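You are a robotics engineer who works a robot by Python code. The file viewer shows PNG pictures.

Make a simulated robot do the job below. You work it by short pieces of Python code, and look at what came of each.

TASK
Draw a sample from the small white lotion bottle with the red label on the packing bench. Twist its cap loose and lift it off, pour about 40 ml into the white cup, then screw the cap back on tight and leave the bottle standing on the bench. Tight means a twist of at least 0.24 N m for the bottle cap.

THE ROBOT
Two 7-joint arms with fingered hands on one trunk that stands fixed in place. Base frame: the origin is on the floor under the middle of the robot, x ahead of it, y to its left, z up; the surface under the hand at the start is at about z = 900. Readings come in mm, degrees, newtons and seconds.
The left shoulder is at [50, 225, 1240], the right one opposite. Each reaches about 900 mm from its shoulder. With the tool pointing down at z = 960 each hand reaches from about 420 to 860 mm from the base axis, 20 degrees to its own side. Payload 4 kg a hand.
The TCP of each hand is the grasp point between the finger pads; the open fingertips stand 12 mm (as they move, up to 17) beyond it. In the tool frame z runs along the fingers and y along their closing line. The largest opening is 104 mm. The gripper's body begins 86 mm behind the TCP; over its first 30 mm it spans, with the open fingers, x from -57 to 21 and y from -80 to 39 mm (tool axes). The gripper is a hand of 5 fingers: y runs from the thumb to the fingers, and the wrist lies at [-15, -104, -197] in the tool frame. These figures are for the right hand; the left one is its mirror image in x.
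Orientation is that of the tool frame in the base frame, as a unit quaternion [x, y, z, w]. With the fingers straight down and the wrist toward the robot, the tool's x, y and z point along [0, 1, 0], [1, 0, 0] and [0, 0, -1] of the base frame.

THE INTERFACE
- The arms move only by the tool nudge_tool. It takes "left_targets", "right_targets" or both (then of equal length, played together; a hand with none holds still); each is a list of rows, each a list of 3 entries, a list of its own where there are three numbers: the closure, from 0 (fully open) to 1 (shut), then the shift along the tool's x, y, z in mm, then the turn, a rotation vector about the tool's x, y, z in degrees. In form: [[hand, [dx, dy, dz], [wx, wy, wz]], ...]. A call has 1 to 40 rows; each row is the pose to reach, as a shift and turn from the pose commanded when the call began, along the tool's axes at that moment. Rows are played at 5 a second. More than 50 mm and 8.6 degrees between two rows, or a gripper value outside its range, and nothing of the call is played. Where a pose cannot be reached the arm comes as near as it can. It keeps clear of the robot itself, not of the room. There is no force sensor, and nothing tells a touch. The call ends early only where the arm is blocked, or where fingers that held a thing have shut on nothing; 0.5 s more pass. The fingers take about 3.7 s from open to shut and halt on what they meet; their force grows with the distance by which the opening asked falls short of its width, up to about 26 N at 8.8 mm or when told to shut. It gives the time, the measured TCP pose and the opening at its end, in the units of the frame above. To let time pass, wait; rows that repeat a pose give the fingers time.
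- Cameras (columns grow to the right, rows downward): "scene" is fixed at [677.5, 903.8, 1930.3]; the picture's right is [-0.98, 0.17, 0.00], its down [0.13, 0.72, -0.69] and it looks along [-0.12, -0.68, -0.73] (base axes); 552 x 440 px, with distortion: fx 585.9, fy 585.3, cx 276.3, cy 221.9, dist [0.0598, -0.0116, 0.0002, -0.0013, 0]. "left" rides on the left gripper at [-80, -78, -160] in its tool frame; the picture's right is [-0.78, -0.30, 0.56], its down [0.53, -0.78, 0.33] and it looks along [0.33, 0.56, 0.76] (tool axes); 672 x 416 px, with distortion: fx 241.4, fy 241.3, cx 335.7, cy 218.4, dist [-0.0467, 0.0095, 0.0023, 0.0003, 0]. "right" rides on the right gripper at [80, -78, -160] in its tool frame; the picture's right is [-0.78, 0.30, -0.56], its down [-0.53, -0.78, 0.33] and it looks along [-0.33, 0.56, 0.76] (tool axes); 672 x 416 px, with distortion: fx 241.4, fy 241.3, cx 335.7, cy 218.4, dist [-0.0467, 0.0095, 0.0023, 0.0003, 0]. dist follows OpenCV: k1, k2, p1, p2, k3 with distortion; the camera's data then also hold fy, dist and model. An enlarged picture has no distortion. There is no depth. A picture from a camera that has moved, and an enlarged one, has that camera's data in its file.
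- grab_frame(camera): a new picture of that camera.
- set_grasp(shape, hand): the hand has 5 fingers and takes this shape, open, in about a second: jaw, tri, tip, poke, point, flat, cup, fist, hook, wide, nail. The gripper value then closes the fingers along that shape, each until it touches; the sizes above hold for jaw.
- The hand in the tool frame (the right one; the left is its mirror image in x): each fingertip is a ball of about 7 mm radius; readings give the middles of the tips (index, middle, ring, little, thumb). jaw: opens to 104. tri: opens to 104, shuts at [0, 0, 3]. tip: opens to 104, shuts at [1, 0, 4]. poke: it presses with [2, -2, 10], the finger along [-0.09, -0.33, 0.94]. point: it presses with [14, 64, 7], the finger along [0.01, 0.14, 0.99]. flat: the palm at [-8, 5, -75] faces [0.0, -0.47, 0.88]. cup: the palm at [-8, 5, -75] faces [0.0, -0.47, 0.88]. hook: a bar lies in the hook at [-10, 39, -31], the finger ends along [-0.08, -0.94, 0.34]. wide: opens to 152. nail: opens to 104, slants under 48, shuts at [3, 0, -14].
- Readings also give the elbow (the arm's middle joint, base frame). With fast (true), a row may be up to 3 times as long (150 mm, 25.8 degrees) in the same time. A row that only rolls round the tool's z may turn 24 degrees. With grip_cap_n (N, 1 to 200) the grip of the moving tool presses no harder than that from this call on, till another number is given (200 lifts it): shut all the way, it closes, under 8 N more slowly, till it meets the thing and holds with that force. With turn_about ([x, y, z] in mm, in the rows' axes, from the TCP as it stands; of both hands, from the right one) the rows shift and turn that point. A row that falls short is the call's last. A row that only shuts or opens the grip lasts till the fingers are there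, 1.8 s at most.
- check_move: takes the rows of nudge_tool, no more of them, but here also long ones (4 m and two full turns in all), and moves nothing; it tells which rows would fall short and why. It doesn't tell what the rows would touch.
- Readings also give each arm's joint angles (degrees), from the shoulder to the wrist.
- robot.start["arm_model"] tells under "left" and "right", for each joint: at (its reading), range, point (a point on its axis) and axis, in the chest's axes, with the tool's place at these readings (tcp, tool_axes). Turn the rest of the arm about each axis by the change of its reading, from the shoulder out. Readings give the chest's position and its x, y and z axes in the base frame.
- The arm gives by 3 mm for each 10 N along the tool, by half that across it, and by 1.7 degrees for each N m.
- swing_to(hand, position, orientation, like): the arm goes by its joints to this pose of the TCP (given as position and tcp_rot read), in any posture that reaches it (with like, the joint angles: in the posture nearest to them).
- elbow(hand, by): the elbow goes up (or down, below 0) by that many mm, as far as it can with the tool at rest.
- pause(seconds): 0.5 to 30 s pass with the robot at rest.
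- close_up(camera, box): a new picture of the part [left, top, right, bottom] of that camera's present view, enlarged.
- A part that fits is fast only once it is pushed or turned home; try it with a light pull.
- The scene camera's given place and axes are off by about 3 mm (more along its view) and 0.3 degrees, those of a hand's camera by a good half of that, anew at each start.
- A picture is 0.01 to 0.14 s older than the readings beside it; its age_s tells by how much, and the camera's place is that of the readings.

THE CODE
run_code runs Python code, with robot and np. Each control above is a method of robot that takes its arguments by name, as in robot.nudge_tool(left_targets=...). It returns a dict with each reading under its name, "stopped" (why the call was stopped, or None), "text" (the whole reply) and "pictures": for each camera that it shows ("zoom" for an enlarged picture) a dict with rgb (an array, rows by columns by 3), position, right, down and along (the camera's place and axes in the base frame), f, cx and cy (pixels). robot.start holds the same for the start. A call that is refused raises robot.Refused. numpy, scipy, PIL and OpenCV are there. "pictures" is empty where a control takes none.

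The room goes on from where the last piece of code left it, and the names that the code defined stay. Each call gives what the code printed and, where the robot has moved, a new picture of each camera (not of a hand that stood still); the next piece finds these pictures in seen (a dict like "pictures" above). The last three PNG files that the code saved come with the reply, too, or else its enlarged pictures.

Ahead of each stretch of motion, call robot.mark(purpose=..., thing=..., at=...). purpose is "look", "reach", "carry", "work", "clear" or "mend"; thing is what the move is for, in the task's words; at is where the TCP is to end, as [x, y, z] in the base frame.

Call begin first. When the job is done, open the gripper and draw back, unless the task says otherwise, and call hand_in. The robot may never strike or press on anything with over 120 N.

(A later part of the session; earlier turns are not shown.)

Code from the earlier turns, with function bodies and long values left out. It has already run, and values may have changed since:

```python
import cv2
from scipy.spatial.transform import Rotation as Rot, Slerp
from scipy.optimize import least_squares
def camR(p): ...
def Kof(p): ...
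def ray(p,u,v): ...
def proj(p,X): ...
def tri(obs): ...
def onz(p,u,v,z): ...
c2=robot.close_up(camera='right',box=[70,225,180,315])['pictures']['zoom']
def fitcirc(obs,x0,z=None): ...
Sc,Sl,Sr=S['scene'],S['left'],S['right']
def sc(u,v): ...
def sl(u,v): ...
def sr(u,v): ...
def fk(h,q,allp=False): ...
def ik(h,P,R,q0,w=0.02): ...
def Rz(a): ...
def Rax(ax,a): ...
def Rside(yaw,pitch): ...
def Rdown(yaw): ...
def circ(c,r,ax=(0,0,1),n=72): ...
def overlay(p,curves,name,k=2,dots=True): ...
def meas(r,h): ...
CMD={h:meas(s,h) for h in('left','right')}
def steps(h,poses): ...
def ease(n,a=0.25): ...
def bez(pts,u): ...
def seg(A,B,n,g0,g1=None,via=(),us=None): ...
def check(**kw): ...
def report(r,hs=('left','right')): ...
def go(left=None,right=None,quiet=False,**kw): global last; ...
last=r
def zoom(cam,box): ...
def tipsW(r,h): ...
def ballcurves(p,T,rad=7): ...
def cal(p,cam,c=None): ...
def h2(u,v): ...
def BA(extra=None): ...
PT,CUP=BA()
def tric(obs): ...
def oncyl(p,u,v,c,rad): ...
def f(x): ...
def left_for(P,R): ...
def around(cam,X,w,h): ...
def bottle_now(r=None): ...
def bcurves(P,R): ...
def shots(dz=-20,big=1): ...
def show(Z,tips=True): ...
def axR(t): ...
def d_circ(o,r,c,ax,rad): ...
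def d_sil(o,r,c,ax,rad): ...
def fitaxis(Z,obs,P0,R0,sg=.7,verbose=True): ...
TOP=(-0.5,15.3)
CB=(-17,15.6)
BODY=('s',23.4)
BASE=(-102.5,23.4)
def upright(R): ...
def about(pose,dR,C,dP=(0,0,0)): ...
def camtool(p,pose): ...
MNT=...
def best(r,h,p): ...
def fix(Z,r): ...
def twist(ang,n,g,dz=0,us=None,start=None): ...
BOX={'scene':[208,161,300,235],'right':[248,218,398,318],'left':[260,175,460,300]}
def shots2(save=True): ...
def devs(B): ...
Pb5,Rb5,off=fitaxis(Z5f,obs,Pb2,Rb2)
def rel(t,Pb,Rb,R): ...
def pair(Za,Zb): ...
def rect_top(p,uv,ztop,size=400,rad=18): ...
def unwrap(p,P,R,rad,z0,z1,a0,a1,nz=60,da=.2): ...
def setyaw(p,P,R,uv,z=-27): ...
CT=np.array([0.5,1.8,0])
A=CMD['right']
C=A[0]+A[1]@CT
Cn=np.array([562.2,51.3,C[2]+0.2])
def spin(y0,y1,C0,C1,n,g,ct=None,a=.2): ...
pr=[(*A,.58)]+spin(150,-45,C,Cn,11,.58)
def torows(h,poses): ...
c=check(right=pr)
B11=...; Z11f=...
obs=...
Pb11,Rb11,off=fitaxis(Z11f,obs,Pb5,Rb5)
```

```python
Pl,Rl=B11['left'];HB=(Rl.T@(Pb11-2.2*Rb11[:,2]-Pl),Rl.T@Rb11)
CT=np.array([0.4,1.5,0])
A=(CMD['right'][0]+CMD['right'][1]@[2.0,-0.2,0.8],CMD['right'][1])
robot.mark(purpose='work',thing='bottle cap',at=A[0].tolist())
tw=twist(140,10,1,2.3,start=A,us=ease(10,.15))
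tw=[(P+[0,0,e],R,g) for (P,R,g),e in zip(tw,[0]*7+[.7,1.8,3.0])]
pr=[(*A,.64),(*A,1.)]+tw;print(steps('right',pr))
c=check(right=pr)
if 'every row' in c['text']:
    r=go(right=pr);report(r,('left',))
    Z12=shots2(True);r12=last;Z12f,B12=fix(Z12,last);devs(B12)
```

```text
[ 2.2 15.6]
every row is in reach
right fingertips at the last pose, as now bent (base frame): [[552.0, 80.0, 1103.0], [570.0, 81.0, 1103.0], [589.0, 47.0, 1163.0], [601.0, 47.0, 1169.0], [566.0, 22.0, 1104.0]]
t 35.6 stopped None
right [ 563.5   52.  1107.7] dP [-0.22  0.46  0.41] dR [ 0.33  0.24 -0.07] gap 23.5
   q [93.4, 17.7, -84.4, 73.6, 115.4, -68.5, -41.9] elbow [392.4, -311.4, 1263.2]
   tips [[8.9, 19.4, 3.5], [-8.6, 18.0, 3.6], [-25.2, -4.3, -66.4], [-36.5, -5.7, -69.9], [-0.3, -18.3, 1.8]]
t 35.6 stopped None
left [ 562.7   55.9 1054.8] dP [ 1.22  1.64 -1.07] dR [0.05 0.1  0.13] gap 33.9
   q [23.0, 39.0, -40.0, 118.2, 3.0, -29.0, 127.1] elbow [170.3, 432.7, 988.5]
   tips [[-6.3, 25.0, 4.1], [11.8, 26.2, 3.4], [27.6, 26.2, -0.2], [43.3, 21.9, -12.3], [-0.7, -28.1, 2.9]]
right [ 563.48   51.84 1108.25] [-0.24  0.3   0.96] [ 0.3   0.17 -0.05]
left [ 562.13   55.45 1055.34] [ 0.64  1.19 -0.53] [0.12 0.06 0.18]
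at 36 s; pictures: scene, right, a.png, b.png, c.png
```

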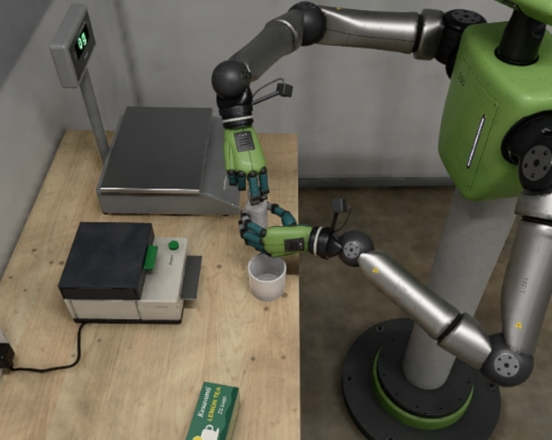

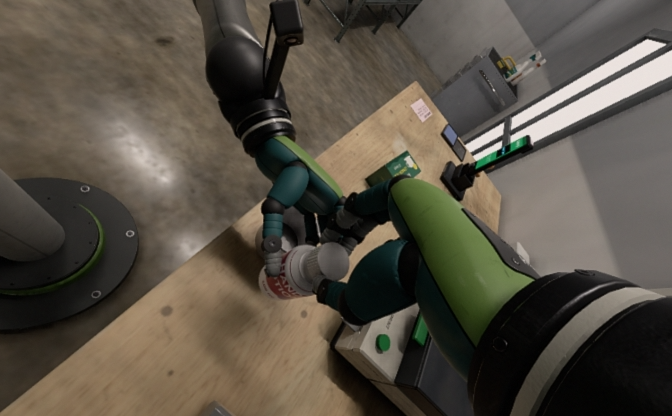

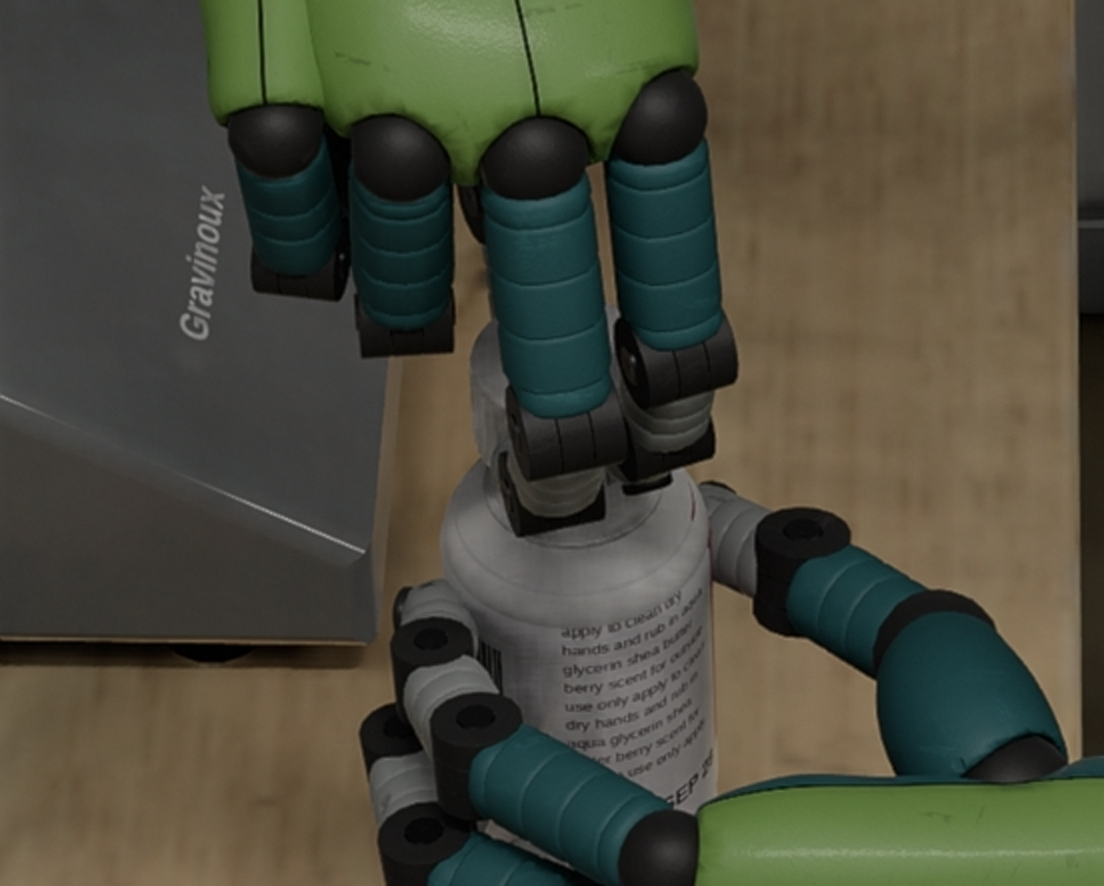

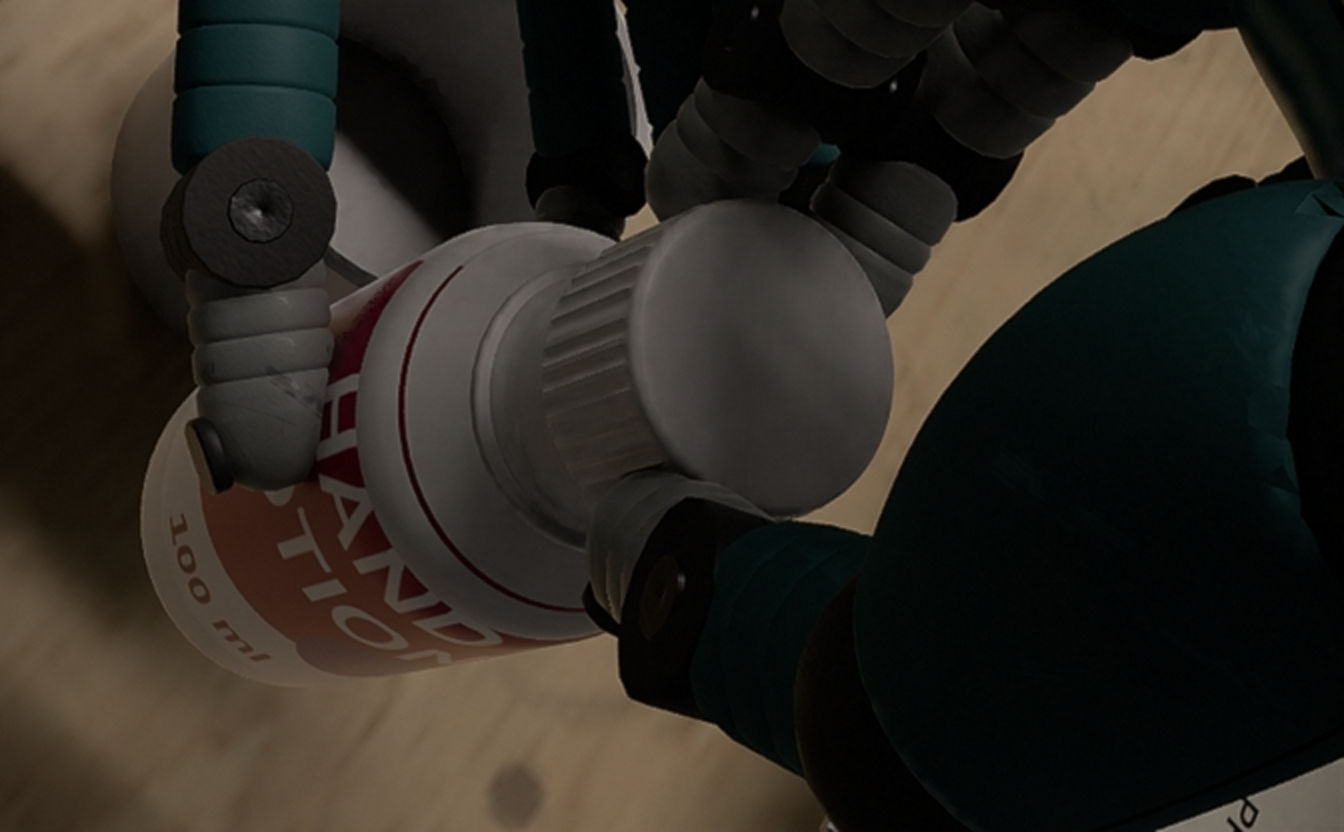

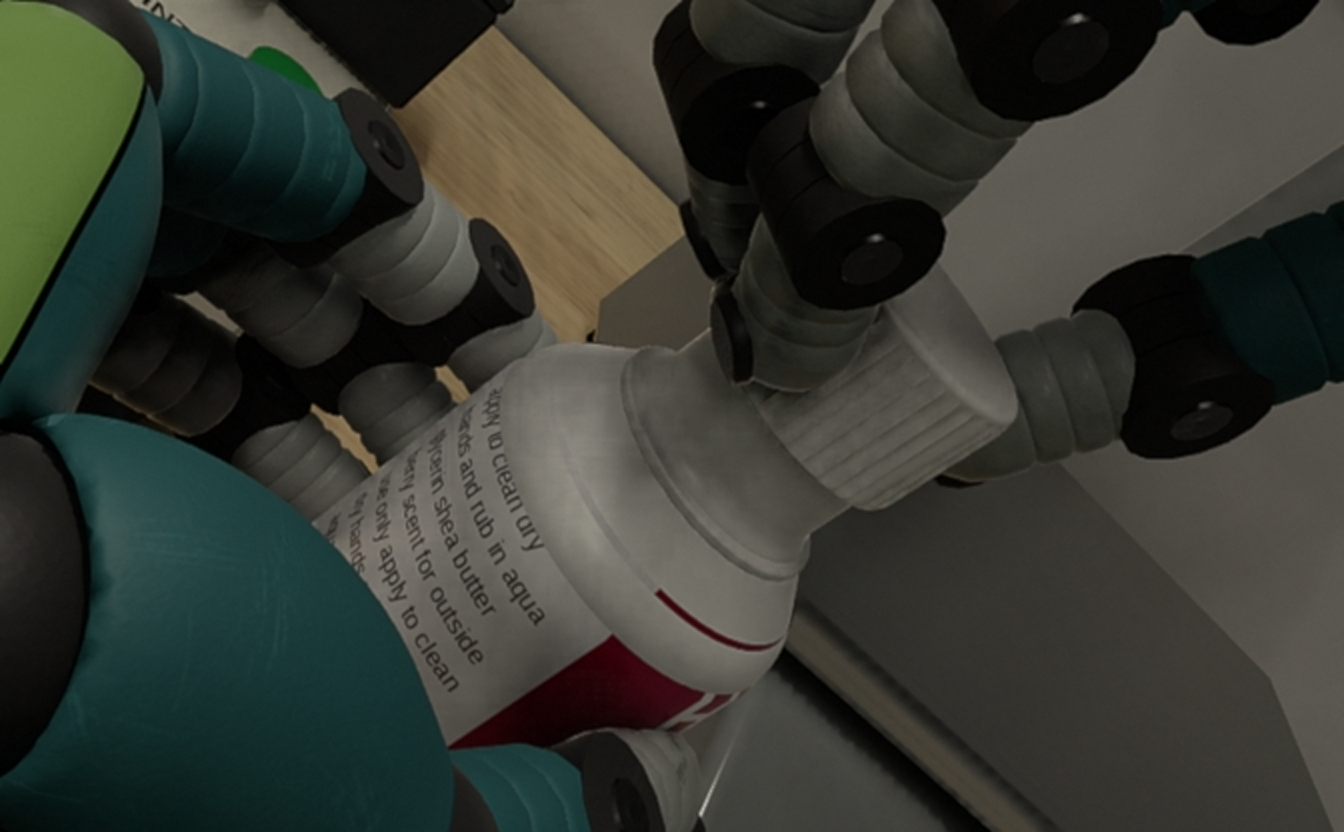

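```python
R_OFF=(CMD['right'][0].copy(),CMD['right'][1].copy());L_WORK=(CMD['left'][0].copy(),CMD['left'][1].copy())
UP=(R_OFF[0]+[0.3,0,32],R_OFF[1])
robot.mark(purpose='carry',thing='bottle cap',at=UP[0].tolist())
r=go(right=seg(R_OFF,UP,5,1,us=[.1,.28,.55,.85,1]));report(r,('left',))
BOX['left']=[280,160,480,285];BOX['scene']=[208,155,300,229]
Z13=shots2(True);r13=last;Z13f,B13=fix(Z13,last);devs(B13)
```

```text
t 37.0 stopped None
right [ 562.6   51.7 1140.2] dP [-1.42  0.16  0.91] dR [ 0.11  0.12 -0.3 ] gap 24.7
   q [95.7, 17.1, -82.6, 72.3, 116.2, -71.3, -40.7] elbow [384.9, -308.5, 1277.9]
   tips [[8.9, 19.4, 3.5], [-9.0, 18.0, 4.2], [-25.2, -4.3, -66.4], [-36.5, -5.7, -69.9], [-1.0, -19.3, 2.0]]
t 37.0 stopped None
left [ 562.6   55.9 1054.9] dP [ 1.12  1.64 -0.97] dR [0.05 0.1  0.13] gap 33.9
   q [22.9, 39.0, -40.0, 118.2, 3.0, -29.0, 127.1] elbow [170.3, 432.7, 988.5]
   tips [[-6.3, 25.0, 4.1], [11.8, 26.2, 3.4], [27.6, 26.2, -0.2], [43.3, 21.9, -12.3], [-0.7, -28.1, 2.9]]
right [ 563.7    51.72 1139.86] [-0.32  0.18  0.58] [ 0.2   0.09 -0.27]
left [ 561.91   55.46 1055.06] [ 0.42  1.19 -0.81] [0.13 0.08 0.18]
at 37 s; pictures: scene, right, a.png, b.png, c.png
```

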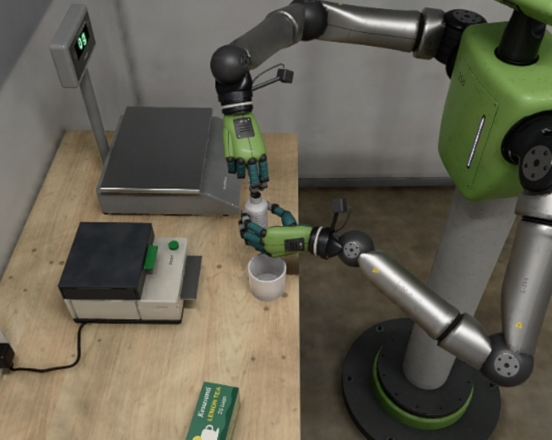

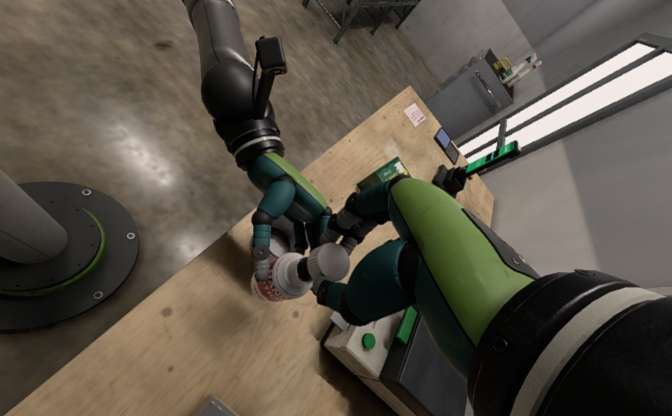

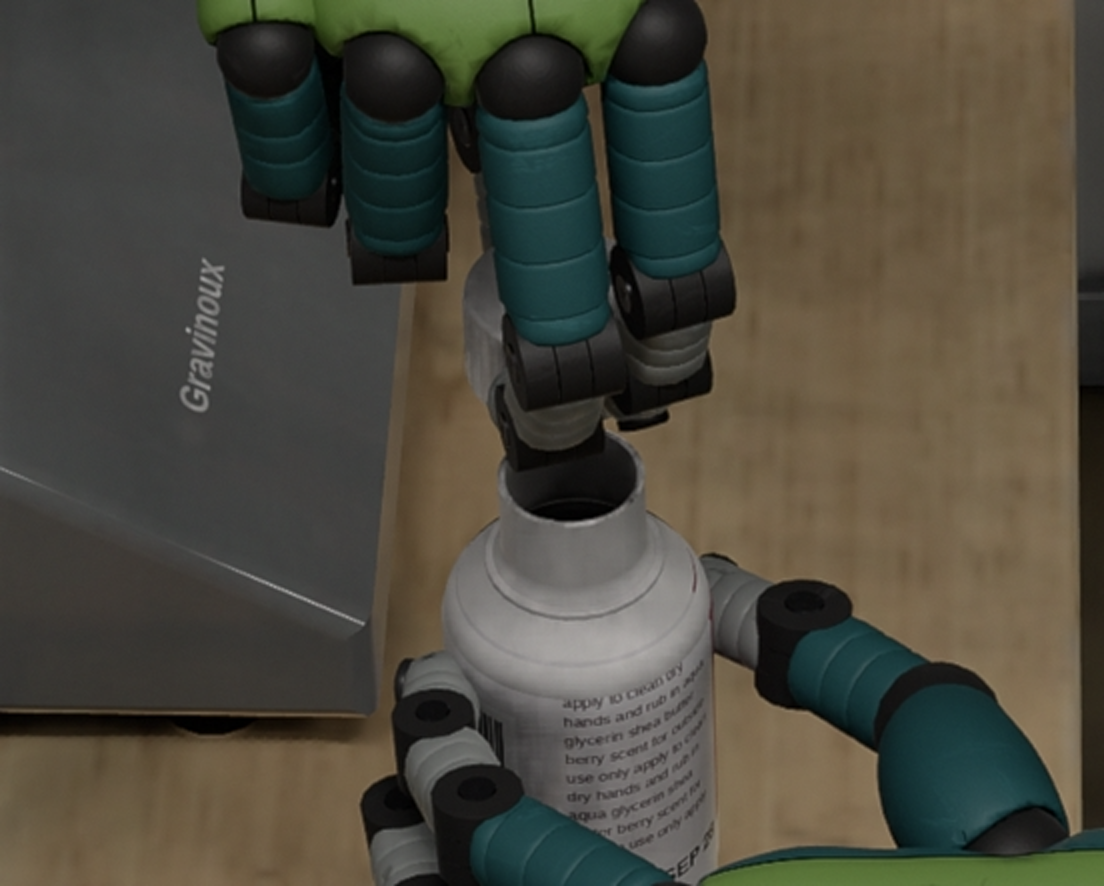

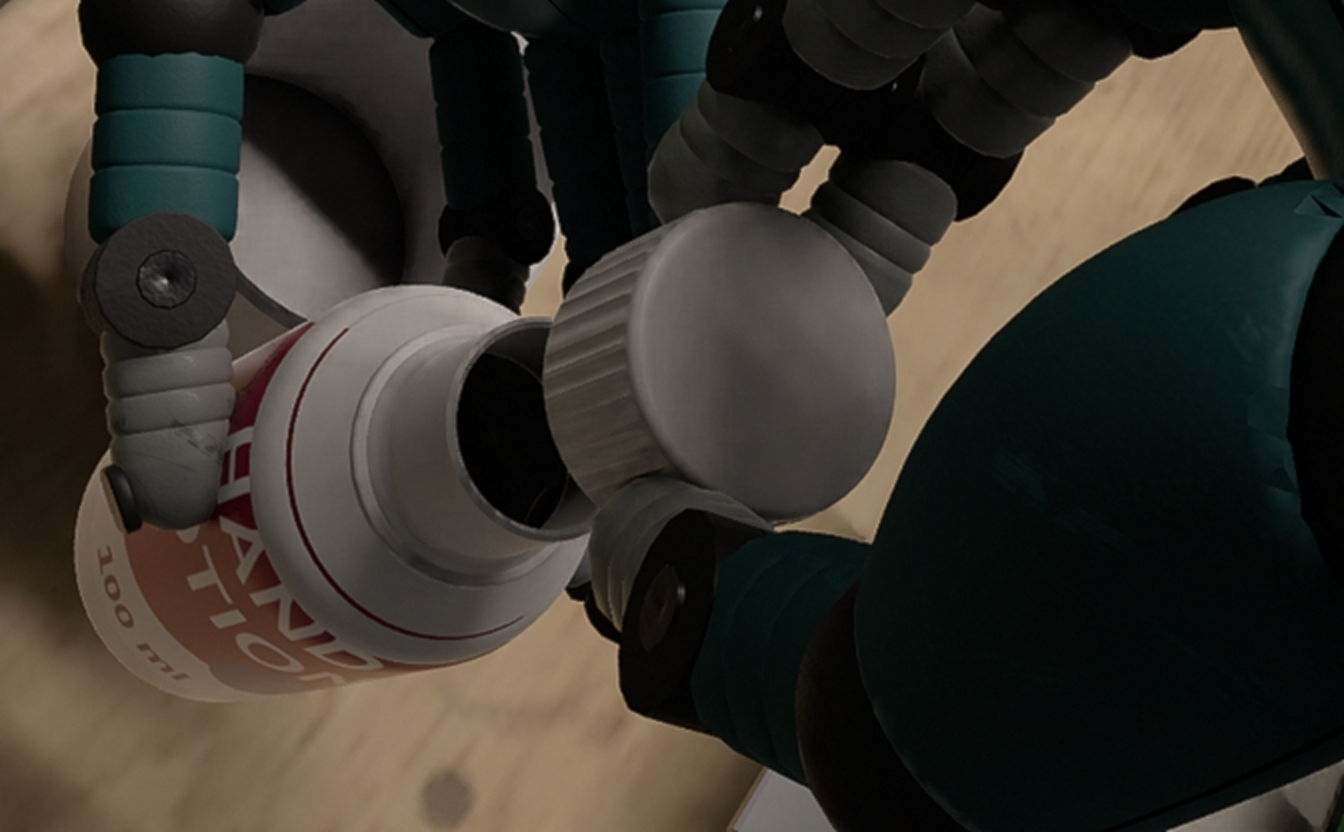

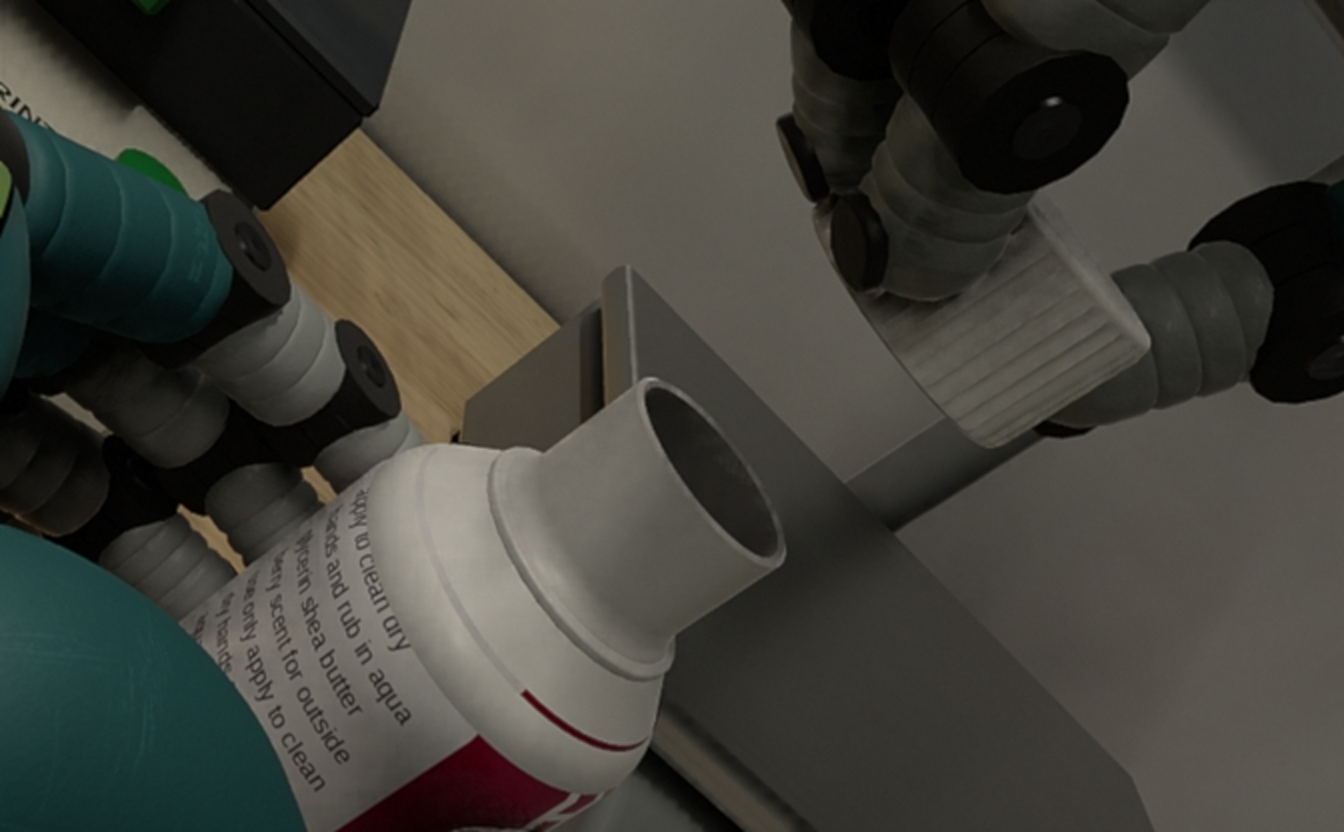

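```python
def Pnow(B): return B['left'][0]+B['left'][1]@HB[0],B['left'][1]@HB[1]
for rn in (12.4,12.8):
    LIP=(-2,rn)
    obs={'scene':[(LIP,[(498,478),(645,478),(572,525)]),(BODY,[(442,610),(712,630),(718,830)])],
    'right':[(LIP,[(446,425),(545,317),(560,543)]),(BODY,[(240,357),(280,694),(400,673)]),(BASE,[(74,545),(130,670)])],
    'left':[(LIP,[(651,377),(637,395),(787,548),(775,569),(690,500),(735,447)]),(BODY,[(200,603),(340,492),(590,808)])]}
    Pm13,Rm13,off=fitaxis(Z13f,obs,*Pnow(B13))
print('prev',Pnow(B13)[0])
obs={'right':[(TOP,[(627,340),(896,385),(750,202),(790,521)]),(CB,[(542,380),(580,280)])],'left':[(CB,[(812,220),(992,447),(900,355)]),(TOP,[(1151,345),(1090,255)])],'scene':[(TOP,[(463,305)])]}
Pc13,Rc13,off=fitaxis(Z13f,obs,B13['right'][0]+[0,0,4],np.eye(3))
P,R=B13['right'];HC=(R.T@(Pc13-P),R.T@Rc13);print('cap in right',HC[0],HC[1][:,2])
# volume held at each tilt
g=np.arange(-23,23.01,.5);zz=np.arange(2.25,103,.5);X,Y,Zv=np.meshgrid(g,g,zz,indexing='ij')
rin=np.interp(Zv,[2,72,77.5,84,86,103],[22.3,22.3,19.8,13,11.7,11.7]);ins=X**2+Y**2<rin**2
Xi,Zi=X[ins],Zv[ins]
def vol(t): t=np.radians(t);return np.sum((Zi-103)*np.cos(t)-(Xi-11.7)*np.sin(t)<0)*.125/1000
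print([(t,round(vol(t))) for t in (0,30,40,50,55,60,65,70,73,76,79,82,85,88,90,95)])
```

```text
P [ 563.02   53.15 1103.11] axis deg [ 0.51 -0.26] off {'scene': array([ 0.51, -0.3 ,  0.23]), 'right': array([-0.59, -0.04, -0.14]), 'left': array([ 0.04,  0.36, -0.08])} 
res mm [-0.1 -0.1  0.1 -0.  -0.2  0.  -0.1 -0.1 -0.2 -0.  -0.  -0.1  0.  -0.  -0.1 -0.2 -0.1 -0.1 -0.1 -0.1 -0.   0.   0. ]
P [ 563.23   53.06 1103.09] axis deg [ 0.62 -0.21] off {'scene': array([ 0.34, -0.54,  0.38]), 'right': array([-0.59,  0.18, -0.17]), 'left': array([ 0.15,  0.27, -0.17])} 
res mm [ 0.4  0.1  0.  -0.  -0.2 -0.   0.   0.2  0.2  0.  -0.  -0.1 -0.  -0.1  0.2  0.   0.   0.2  0.   0.   0.   0.1  0.1]
prev [ 563.29   52.94 1104.57]
P [ 564.65   53.45 1143.8 ] axis deg [-0.43  0.69] off {'right': array([-0.72, -0.11, -0.03]), 'left': array([-0.  ,  0.12,  0.08]), 'scene': array([ 0.72, -0.01, -0.05])} 
res mm [-0.2 -0.1 -0.2 -0.1 -0.1  0.1 -0.2 -0.1  0.1 -0.1 -0.  -0.1]
cap in right [-1.08  1.66 -3.93] [ 0.01  0.02 -1.  ]
[(0, 131), (30, 128), (40, 127), (50, 122), (55, 118), (60, 113), (65, 106), (70, 95), (73, 85), (76, 74), (79, 62), (82, 51), (85, 39), (88, 28), (90, 22), (95, 8)]
at 37 s; pictures: none, as the robot has not moved
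```

```python
P,R=B13['left'];Ptop=np.array([563.1,53.1,1104.6]);HB=(R.T@(Ptop-P),R.T@Rm13)
Rb0=upright(Rm13)@Rm13
DAZ=-105;dvec=Rz(DAZ)@[1,0,0];axv=np.cross([0,0,1],dvec);DY=8
def pour_pose(lip,th,dy=DY):
    Rt=Rax(axv,th);Rb=Rt@Rz(dy)@Rb0
    return left_for(np.array(lip)-Rt@(12*dvec+[0,0,-3.5]),Rb)
LIPXY=CUP[:2]-9*dvec[:2]
def lipz(th): return np.interp(th,[0,15,30,45,55,65,75,85],[1101,1092,1066,1036,1021,1010,1002,997])
lip0=Ptop+12*dvec+[0,0,-3.5]
def ppath(th):
    u=min(1,th/40);u=1-(1-u)**2
    return pour_pose(np.r_[lip0[:2]*(1-u)+LIPXY*u,lipz(th)],th,DY*u)
SPH=[((0,-28,3),9),((-3,-38,-14),12),((-3,-36,-42),13),((-3,-28,-62),17),((-3,-18,-85),15),((43,22,-12),8),((48,35,-35),10),((48,15,-70),12),((40,-15,-105),18),((15,-55,-135),42),((15,-104,-197),38),((-85,-85,-170),28)]
def clear(pose):
    P,R=pose;Pb=P+R@HB[0];a=(R@HB[1])[:,2]
    def dcup(X):
        X=np.atleast_2d(X);return np.hypot(np.maximum(0,np.linalg.norm(X[:,:2]-CUP[:2],axis=1)-40),np.maximum(0,X[:,2]-970)).min()
    db=min(dcup(circ(Pb+a*z,23.5,a)) for z in np.arange(-105,-30,3))
    return round(db),round(min(dcup(P+R@c)-r for c,r in SPH)),round(min((P+R@c)[2]-r for c,r in SPH))
for th in (0,5,10,20,30,40,50,60,70,80,88): print(th,ppath(th)[0],clear(ppath(th)))
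WATCH=(np.array([630,15,1085.]),Rdown(95))
q=dict(Sr);q['position']=WATCH[0]+WATCH[1]@MNT['right'][0];q['right'],q['down'],q['along']=MNT['right'][1]@WATCH[1].T
print(q['position'],proj(q,[[*CUP[:2],903],[*CUP[:2],970]]))
pl=[(*ppath(62*u),1) for u in ease(18)];pr=seg(CMD['right'],WATCH,12,1,via=[[620,15,1145]])+[(*WATCH,1)]*6
print(steps('left',pl),steps('right',pr))
ex=[(*ppath(t),1) for t in (68,74,80,86,92)]
c=check(left=pl+ex,right=pr+[pr[-1]]*5)
```

```text
0 [ 562.45   55.27 1054.94] (37, 32, 1002)
5 [ 562.9    83.74 1053.32] (28, 35, 1005)
10 [ 563.39  108.79 1052.04] (23, 38, 1008)
20 [ 564.47  148.52 1044.77] (14, 40, 1008)
30 [ 565.63  174.28 1032.99] (4, 43, 1003)
40 [ 566.82  185.88 1019.55] (14, 26, 996)
50 [ 567.85  189.73 1009.42] (13, 14, 983)
60 [ 568.54  192.28 1004.37] (12, 9, 976)
70 [ 568.85  193.46 1003.16] (12, 9, 973)
80 [ 568.79  193.23 1005.04] (12, 12, 974)
88 [ 568.47  192.04 1009.13] (14, 16, 978)
[ 556.87  -69.29 1245.  ] [[262.23 194.3 ]
 [278.04 174.36]]
[19.3  4.4] [11.6  0. ]
every row is in reach
left fingertips at the last pose, as now bent (base frame): [[587.0, 180.0, 1026.0], [591.0, 196.0, 1029.0], [591.0, 212.0, 1034.0], [582.0, 229.0, 1041.0], [551.0, 196.0, 990.0]]
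right fingertips at the last pose, as now bent (base frame): [[619.0, 33.0, 1082.0], [637.0, 34.0, 1081.0], [654.0, 13.0, 1151.0], [667.0, 12.0, 1155.0], [632.0, -4.0, 1083.0]]
at 37 s; pictures: scene
```

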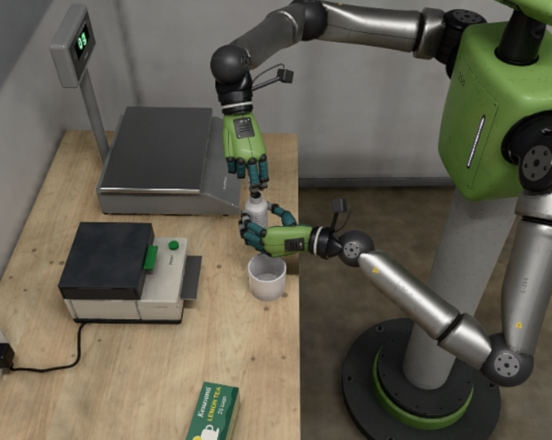

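```python
def lipz(th): return np.interp(th,[0,15,30,45,55,65,75,85],[1101,1098,1079,1043,1027,1015,1006,1000])
print([clear(ppath(t)) for t in (20,25,30,35,40,50,60,70,80)])
pl=[(*ppath(60*u),1) for u in ease(18)]
robot.mark(purpose='carry',thing='lotion bottle',at=pl[-1][0].tolist())
r=go(left=pl,right=pr);TH=60
def pshots(save=True):
    Z={'scene':zoom('scene',[221,225,313,299]),'right':zoom('right',[215,135,335,215]),'left':zoom('left',[320,190,520,330])}
    if save:
        for (c,p),n in zip(Z.items(),'abc'): overlay(p,[],n+'.png')
    return Z
PZ={60:pshots()}
```

```text
[(22, 48, 1016), (18, 53, 1016), (16, 56, 1016), (17, 45, 1011), (19, 35, 1005), (18, 20, 990), (17, 14, 982), (16, 13, 978), (16, 15, 978)]
t 40.9 stopped None
left [ 568.6  193.  1009.9] dP [0.06 0.72 0.03] dR [ 0.15  0.15 -0.03] gap 33.2
   q [25.3, 58.7, -45.9, 122.1, -14.4, -37.5, 99.7] elbow [144.8, 520.0, 1069.5]
   tips [[-5.8, 24.2, 2.8], [10.5, 24.5, 4.0], [27.6, 26.2, -0.2], [42.7, 19.8, -12.3], [-0.7, -28.1, 2.9]]
right [ 630.7   15.5 1084.8] dP [ 0.7  0.5 -0.2] dR [ 0.11  0.12 -0.3 ] gap 25.2
   q [90.6, 13.9, -82.7, 55.6, 116.5, -74.4, -55.8] elbow [395.8, -291.9, 1243.5]
   tips [[8.2, 18.6, 2.7], [-8.9, 19.5, 3.3], [-25.2, -4.3, -66.4], [-36.5, -5.7, -69.9], [-1.0, -19.3, 2.0]]
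at 41 s; pictures: scene, right, left, a.png, b.png, c.png
```

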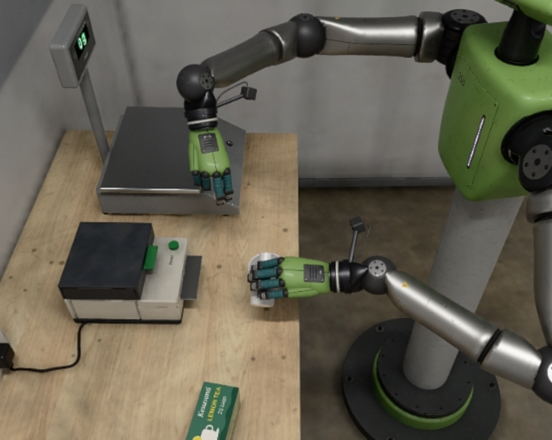

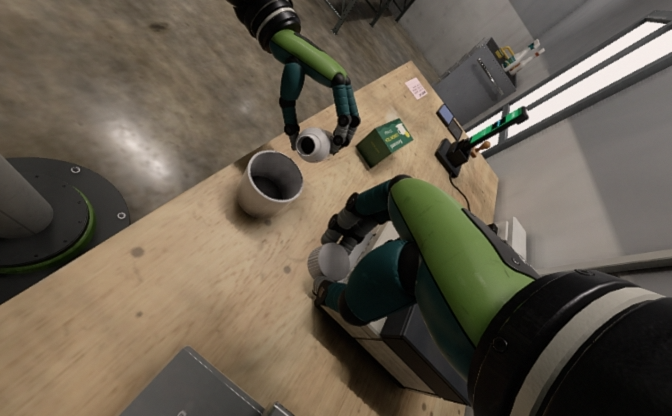

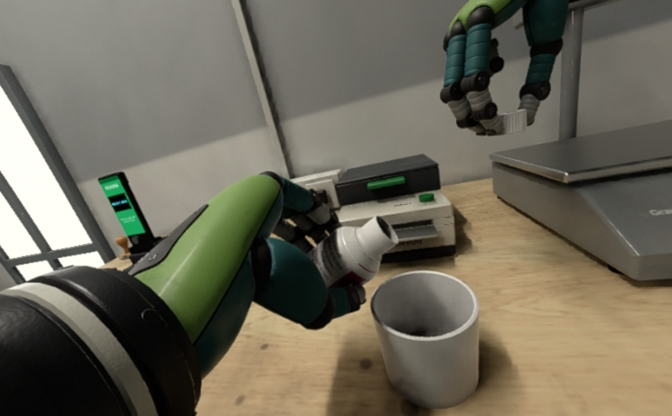

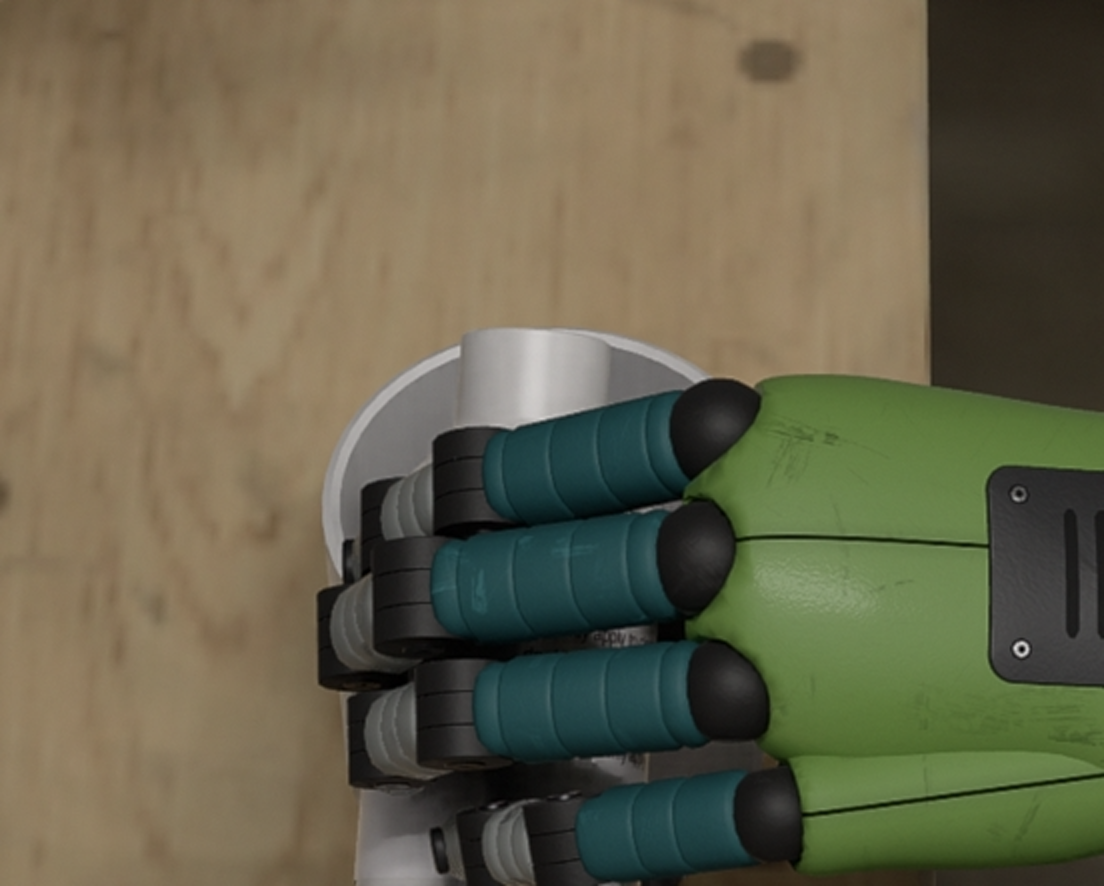

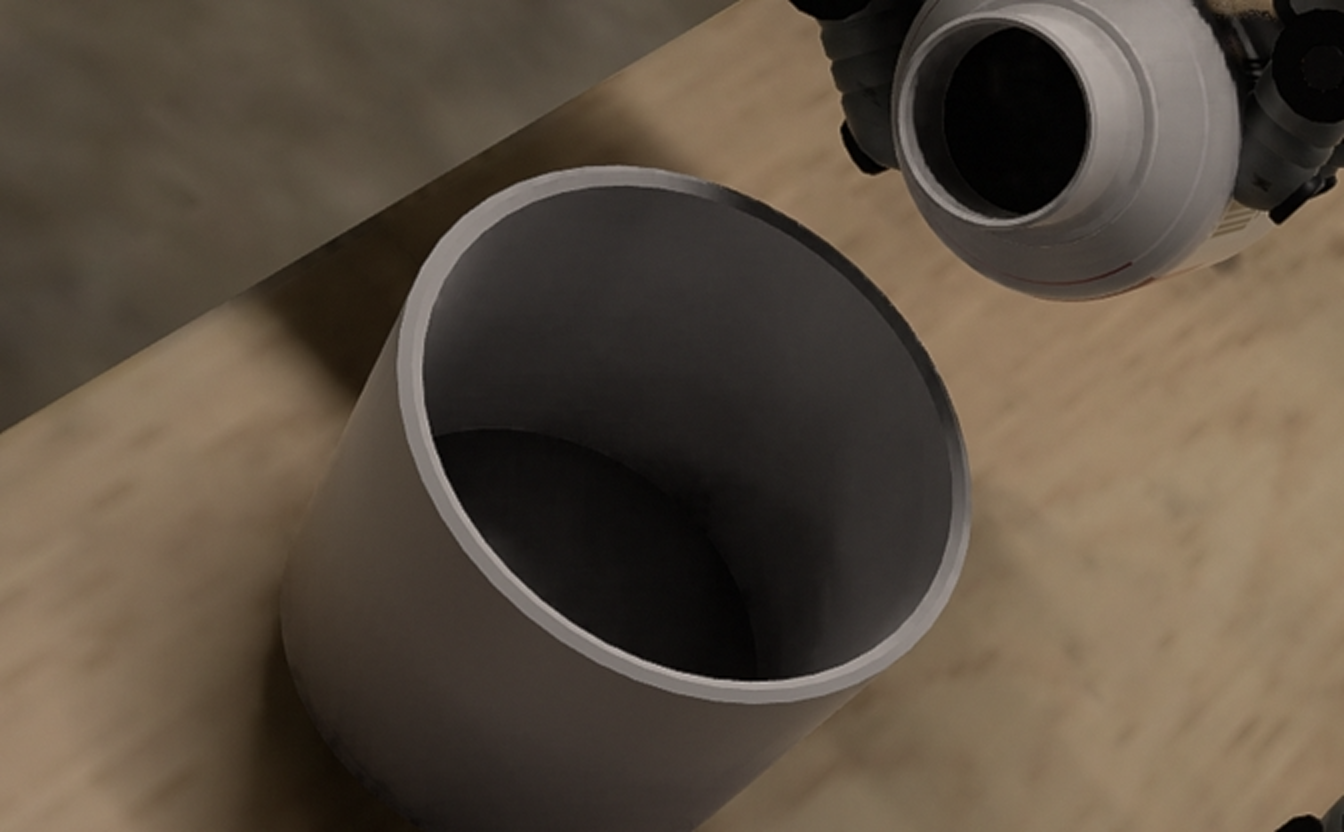

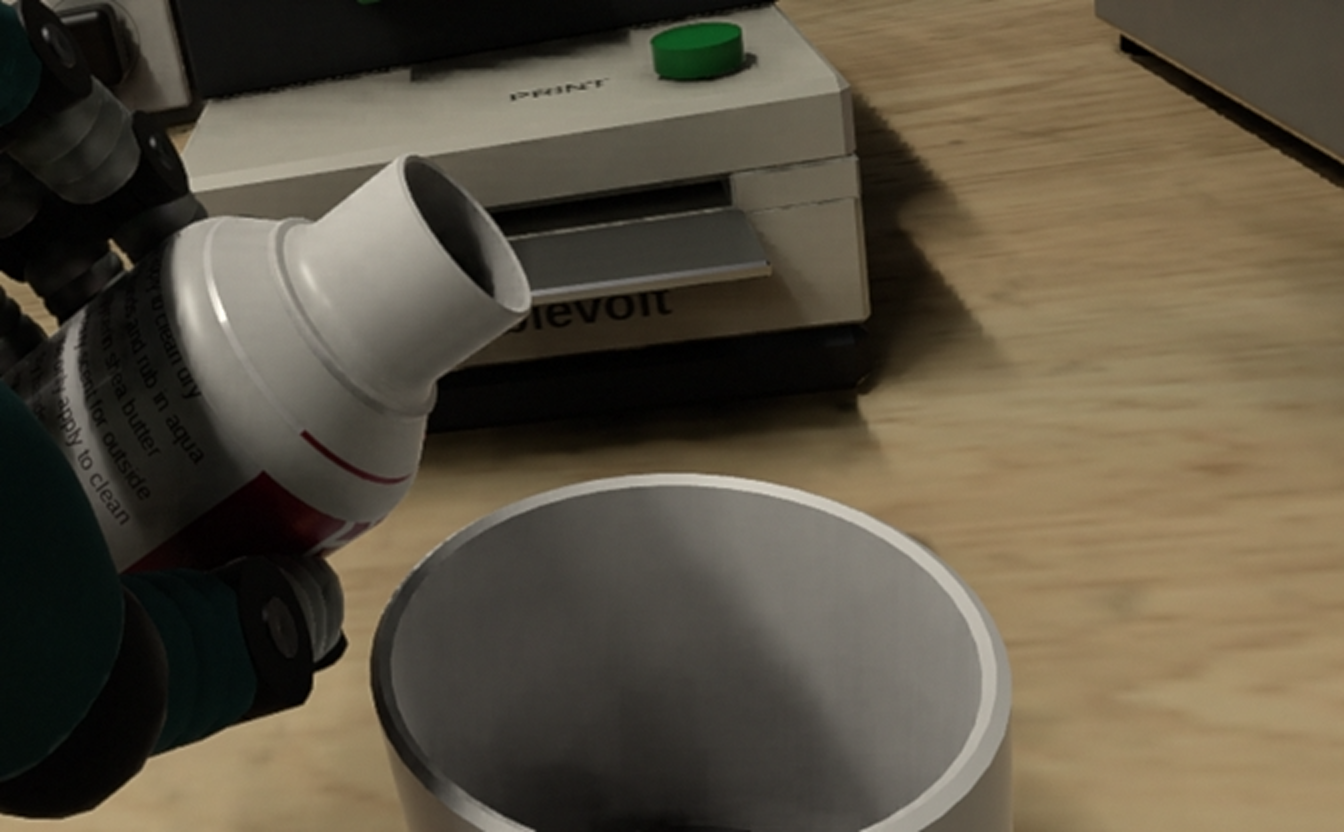

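```python
Zp,Bp=fix(PZ[60],last);devs(Bp)
qr=cal(Zp['right'],'right');ql=cal(Zp['left'],'left')
H=lambda pts:[h2(*p) for p in pts]
ro=(qr,H([(397,365),(615,165),(971,495),(755,704),(850,257),(520,607)]));lo=(ql,H([(371,665),(670,473),(1013,700)]))
ri=(qr,H([(422,370),(620,185),(952,495),(750,680),(835,274),(540,598)]));li=(ql,H([(391,665),(670,486),(981,690)]))
print('outer',fitcirc([ro,lo],[556,138,970,40]),'inner',fitcirc([ri,li],[556,138,970,37]))
CI,e=fitcirc([ri],[556,138,970,37],z=970.3);print('inner in right view',CI,e)
LIP=(-3.5,12.5)
obs={'right':[(LIP,[(901,110),(1098,130),(995,12),(1010,226)])],'left':[(LIP,[(410,154),(531,300),(440,255)]),(BODY,[(30,358),(140,262),(340,548)])]}
Pq,Rq,off=fitaxis(Zp,obs,*Pnow(Bp));print('tilt',np.degrees(np.arccos(Rq[2,2])),'lip',Pq+Rax(axv,60)@(12*dvec+[0,0,-3.5]),'pred',Pnow(Bp)[0])
q2=cal(c2,'right');C2,e=fitcirc([(q2,[(152,215),(509,172),(355,61),(295,329)])],[556,138,970,37],z=970.3);print(C2,e)
fl=[(q2,C2,uv) for uv in[(220,250),(238,195),(300,142),(385,121),(462,140),(498,185),(235,300)]]+[(qr,CI,uv) for uv in H([(440,436),(500,429),(580,446),(750,610),(757,665)])]
def f(x): return [np.linalg.norm(onz(p,*uv,x[0])[:2]-C[:2])-x[1] for p,C,uv in fl]
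rf=least_squares(f,[905,36]);print('floor',rf.x,rf.fun)
def bright(p,g=.5,gain=1.6):
    q=dict(p);q['rgb']=np.clip(255*gain*(p['rgb']/255.)**g-40,0,255).astype(np.uint8);return q
overlay(bright(qr),[circ([*CI[:2],970.3],CI[3]),circ([*CI[:2],rf.x[0]],rf.x[1]),circ([*CI[:2],rf.x[0]+9.5],rf.x[1])],'a.png')
overlay(q2,[circ([*C2[:2],970.3],C2[3]),circ([*C2[:2],rf.x[0]],rf.x[1])],'b.png')
```

```text
right [ 630.27   15.87 1085.24] [0.27 0.87 0.24] [ 0.18  0.13 -0.25]
left [ 568.34  192.42 1009.77] [-0.19  0.14 -0.1 ] [ 0.1   0.18 -0.07]
outer (array([554.96, 137.48, 971.12,  39.84]), np.float64(0.6039721635864339)) inner (array([554.98, 137.55, 970.7 ,  36.67]), np.float64(0.44654876101380125))
inner in right view [555.06 137.92 970.3   36.77] 0.41718691882125114
P [ 559.22  150.93 1034.53] axis deg [-13.49 -46.48] off {'right': array([-0.12,  0.55,  0.22]), 'left': array([ 0.12, -0.55, -0.22])} 
res mm [ 0.4  0.2  0.2  0.4  0.2 -0.   0.2 -0.1  0.  -0.2]
tilt 57.64400968364236 lip [ 558.45  148.07 1022.39] pred [ 558.43  149.71 1033.  ]
[555.54 137.97 970.3   36.82] 0.04533296110589191
floor [903.9   34.72] [-0.04 -0.32 -0.37 -0.17  0.12 -0.33  0.78 -0.15 -0.03 -0.31  0.64  0.17]
at 41 s; pictures: a.png, b.png
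```

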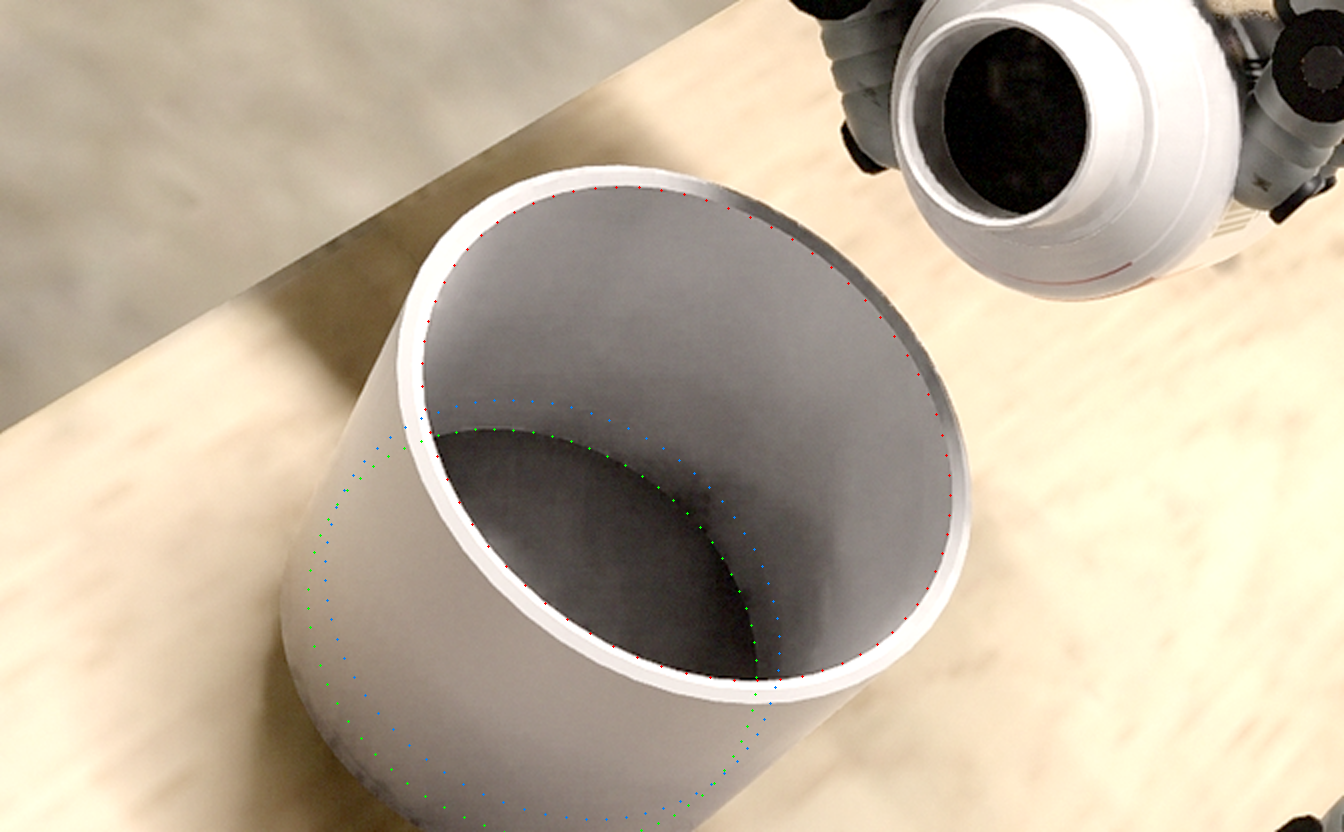

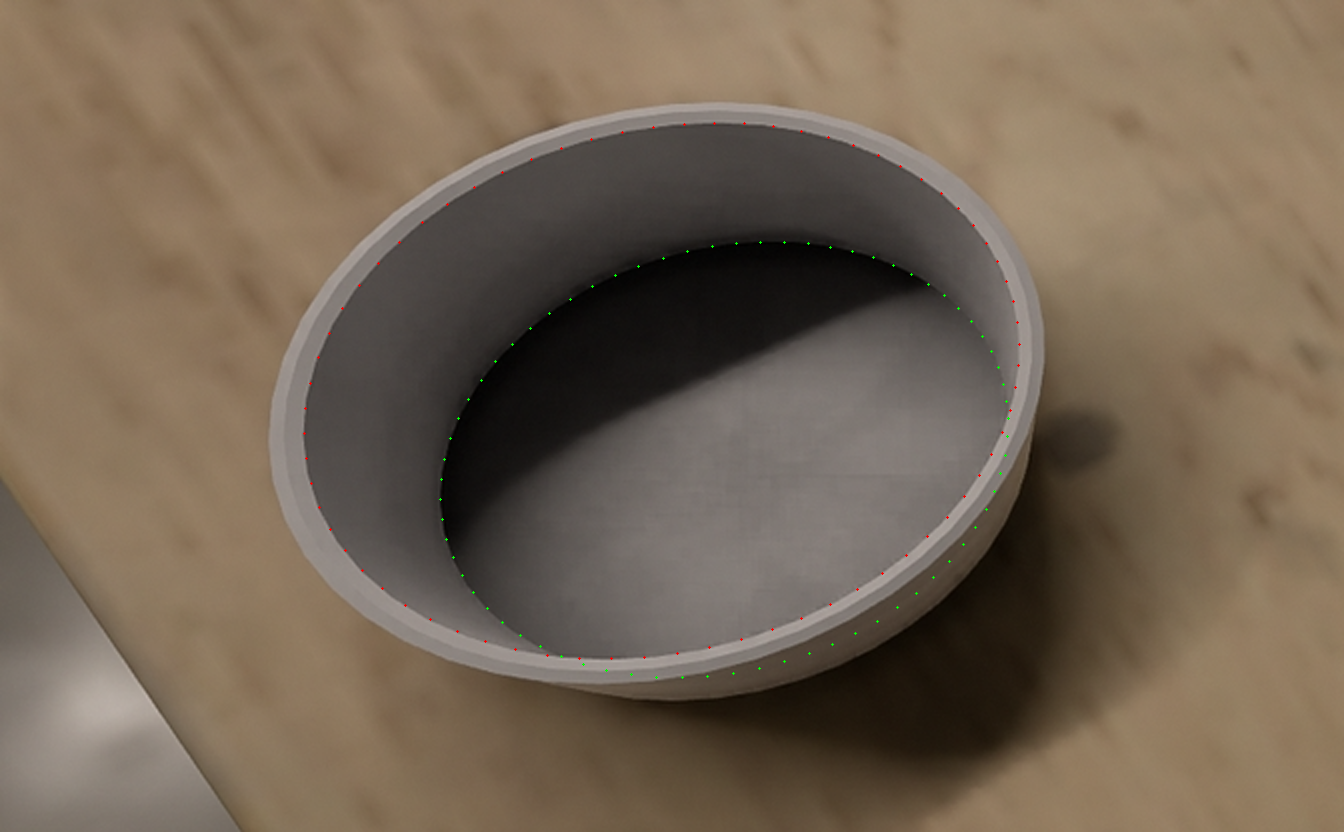

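```python
ZF,RF=rf.x
def rcup(h): return RF+(CI[3]-RF)*h/(970.3-ZF)
def mlof(h): return np.pi*h*(RF**2+RF*rcup(h)+rcup(h)**2)/3000
def wall(rgb,q=None,C=None,az=(40,140)):
    q=q or qr;C=CI if C is None else C
    hs=np.arange(25,-6,-.1);A,Hh=np.meshgrid(np.radians(np.arange(*az,.5)),hs)
    W=np.c_[C[0]+(rcup(Hh)*np.cos(A)).ravel(),C[1]+(rcup(Hh)*np.sin(A)).ravel(),ZF+Hh.ravel()]
    m=proj(q,W).reshape(*A.shape,2).astype(np.float32)
    return hs,cv2.remap(rgb.astype(np.float32),m[...,0],m[...,1],cv2.INTER_CUBIC)
from scipy.ndimage import gaussian_filter1d
from scipy.signal import find_peaks
def level(rgb,**k):
    hs,u=wall(rgb,**k);g=np.linalg.norm(gaussian_filter1d(u.mean(1),3,axis=0,order=1),axis=1)*10
    pk=find_peaks(g)[0];pk=pk[np.argsort(-g[pk])][:3];return [(round(float(hs[i]),1),round(float(mlof(hs[i])),1),round(float(g[i]),1)) for i in pk]
def look(tag):
    Z=pshots(False);PZ[tag]=Z;print(tag,'t',last['t'],'(mm, ml, edge)',level(Z['right']['rgb']))
    overlay(bright(Z['right'],.55,1.45),[],'a.png');overlay(Z['left'],[],'b.png',k=1)
def tilt(th,n,hold=0):
    global TH
    r=go(left=[(*ppath(t),1) for t in list(np.linspace(TH,th,n+1)[1:])+[th]*hold],quiet=True);TH=th
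print(level(PZ[60]['right']['rgb']))
robot.mark(purpose='work',thing='pour lotion into the white cup',at=ppath(80)[0].tolist())
tilt(70,7);look(70)
```

```text
[(0.1, 0.4, 12.9), (2.0, 7.6, 2.4), (7.5, 28.6, 1.9)]
70 t 42.7 (mm, ml, edge) [(-0.1, -0.4, 12.5), (2.3, 8.7, 2.1), (5.4, 20.6, 1.7)]
at 43 s; pictures: scene, left, a.png, b.png
```

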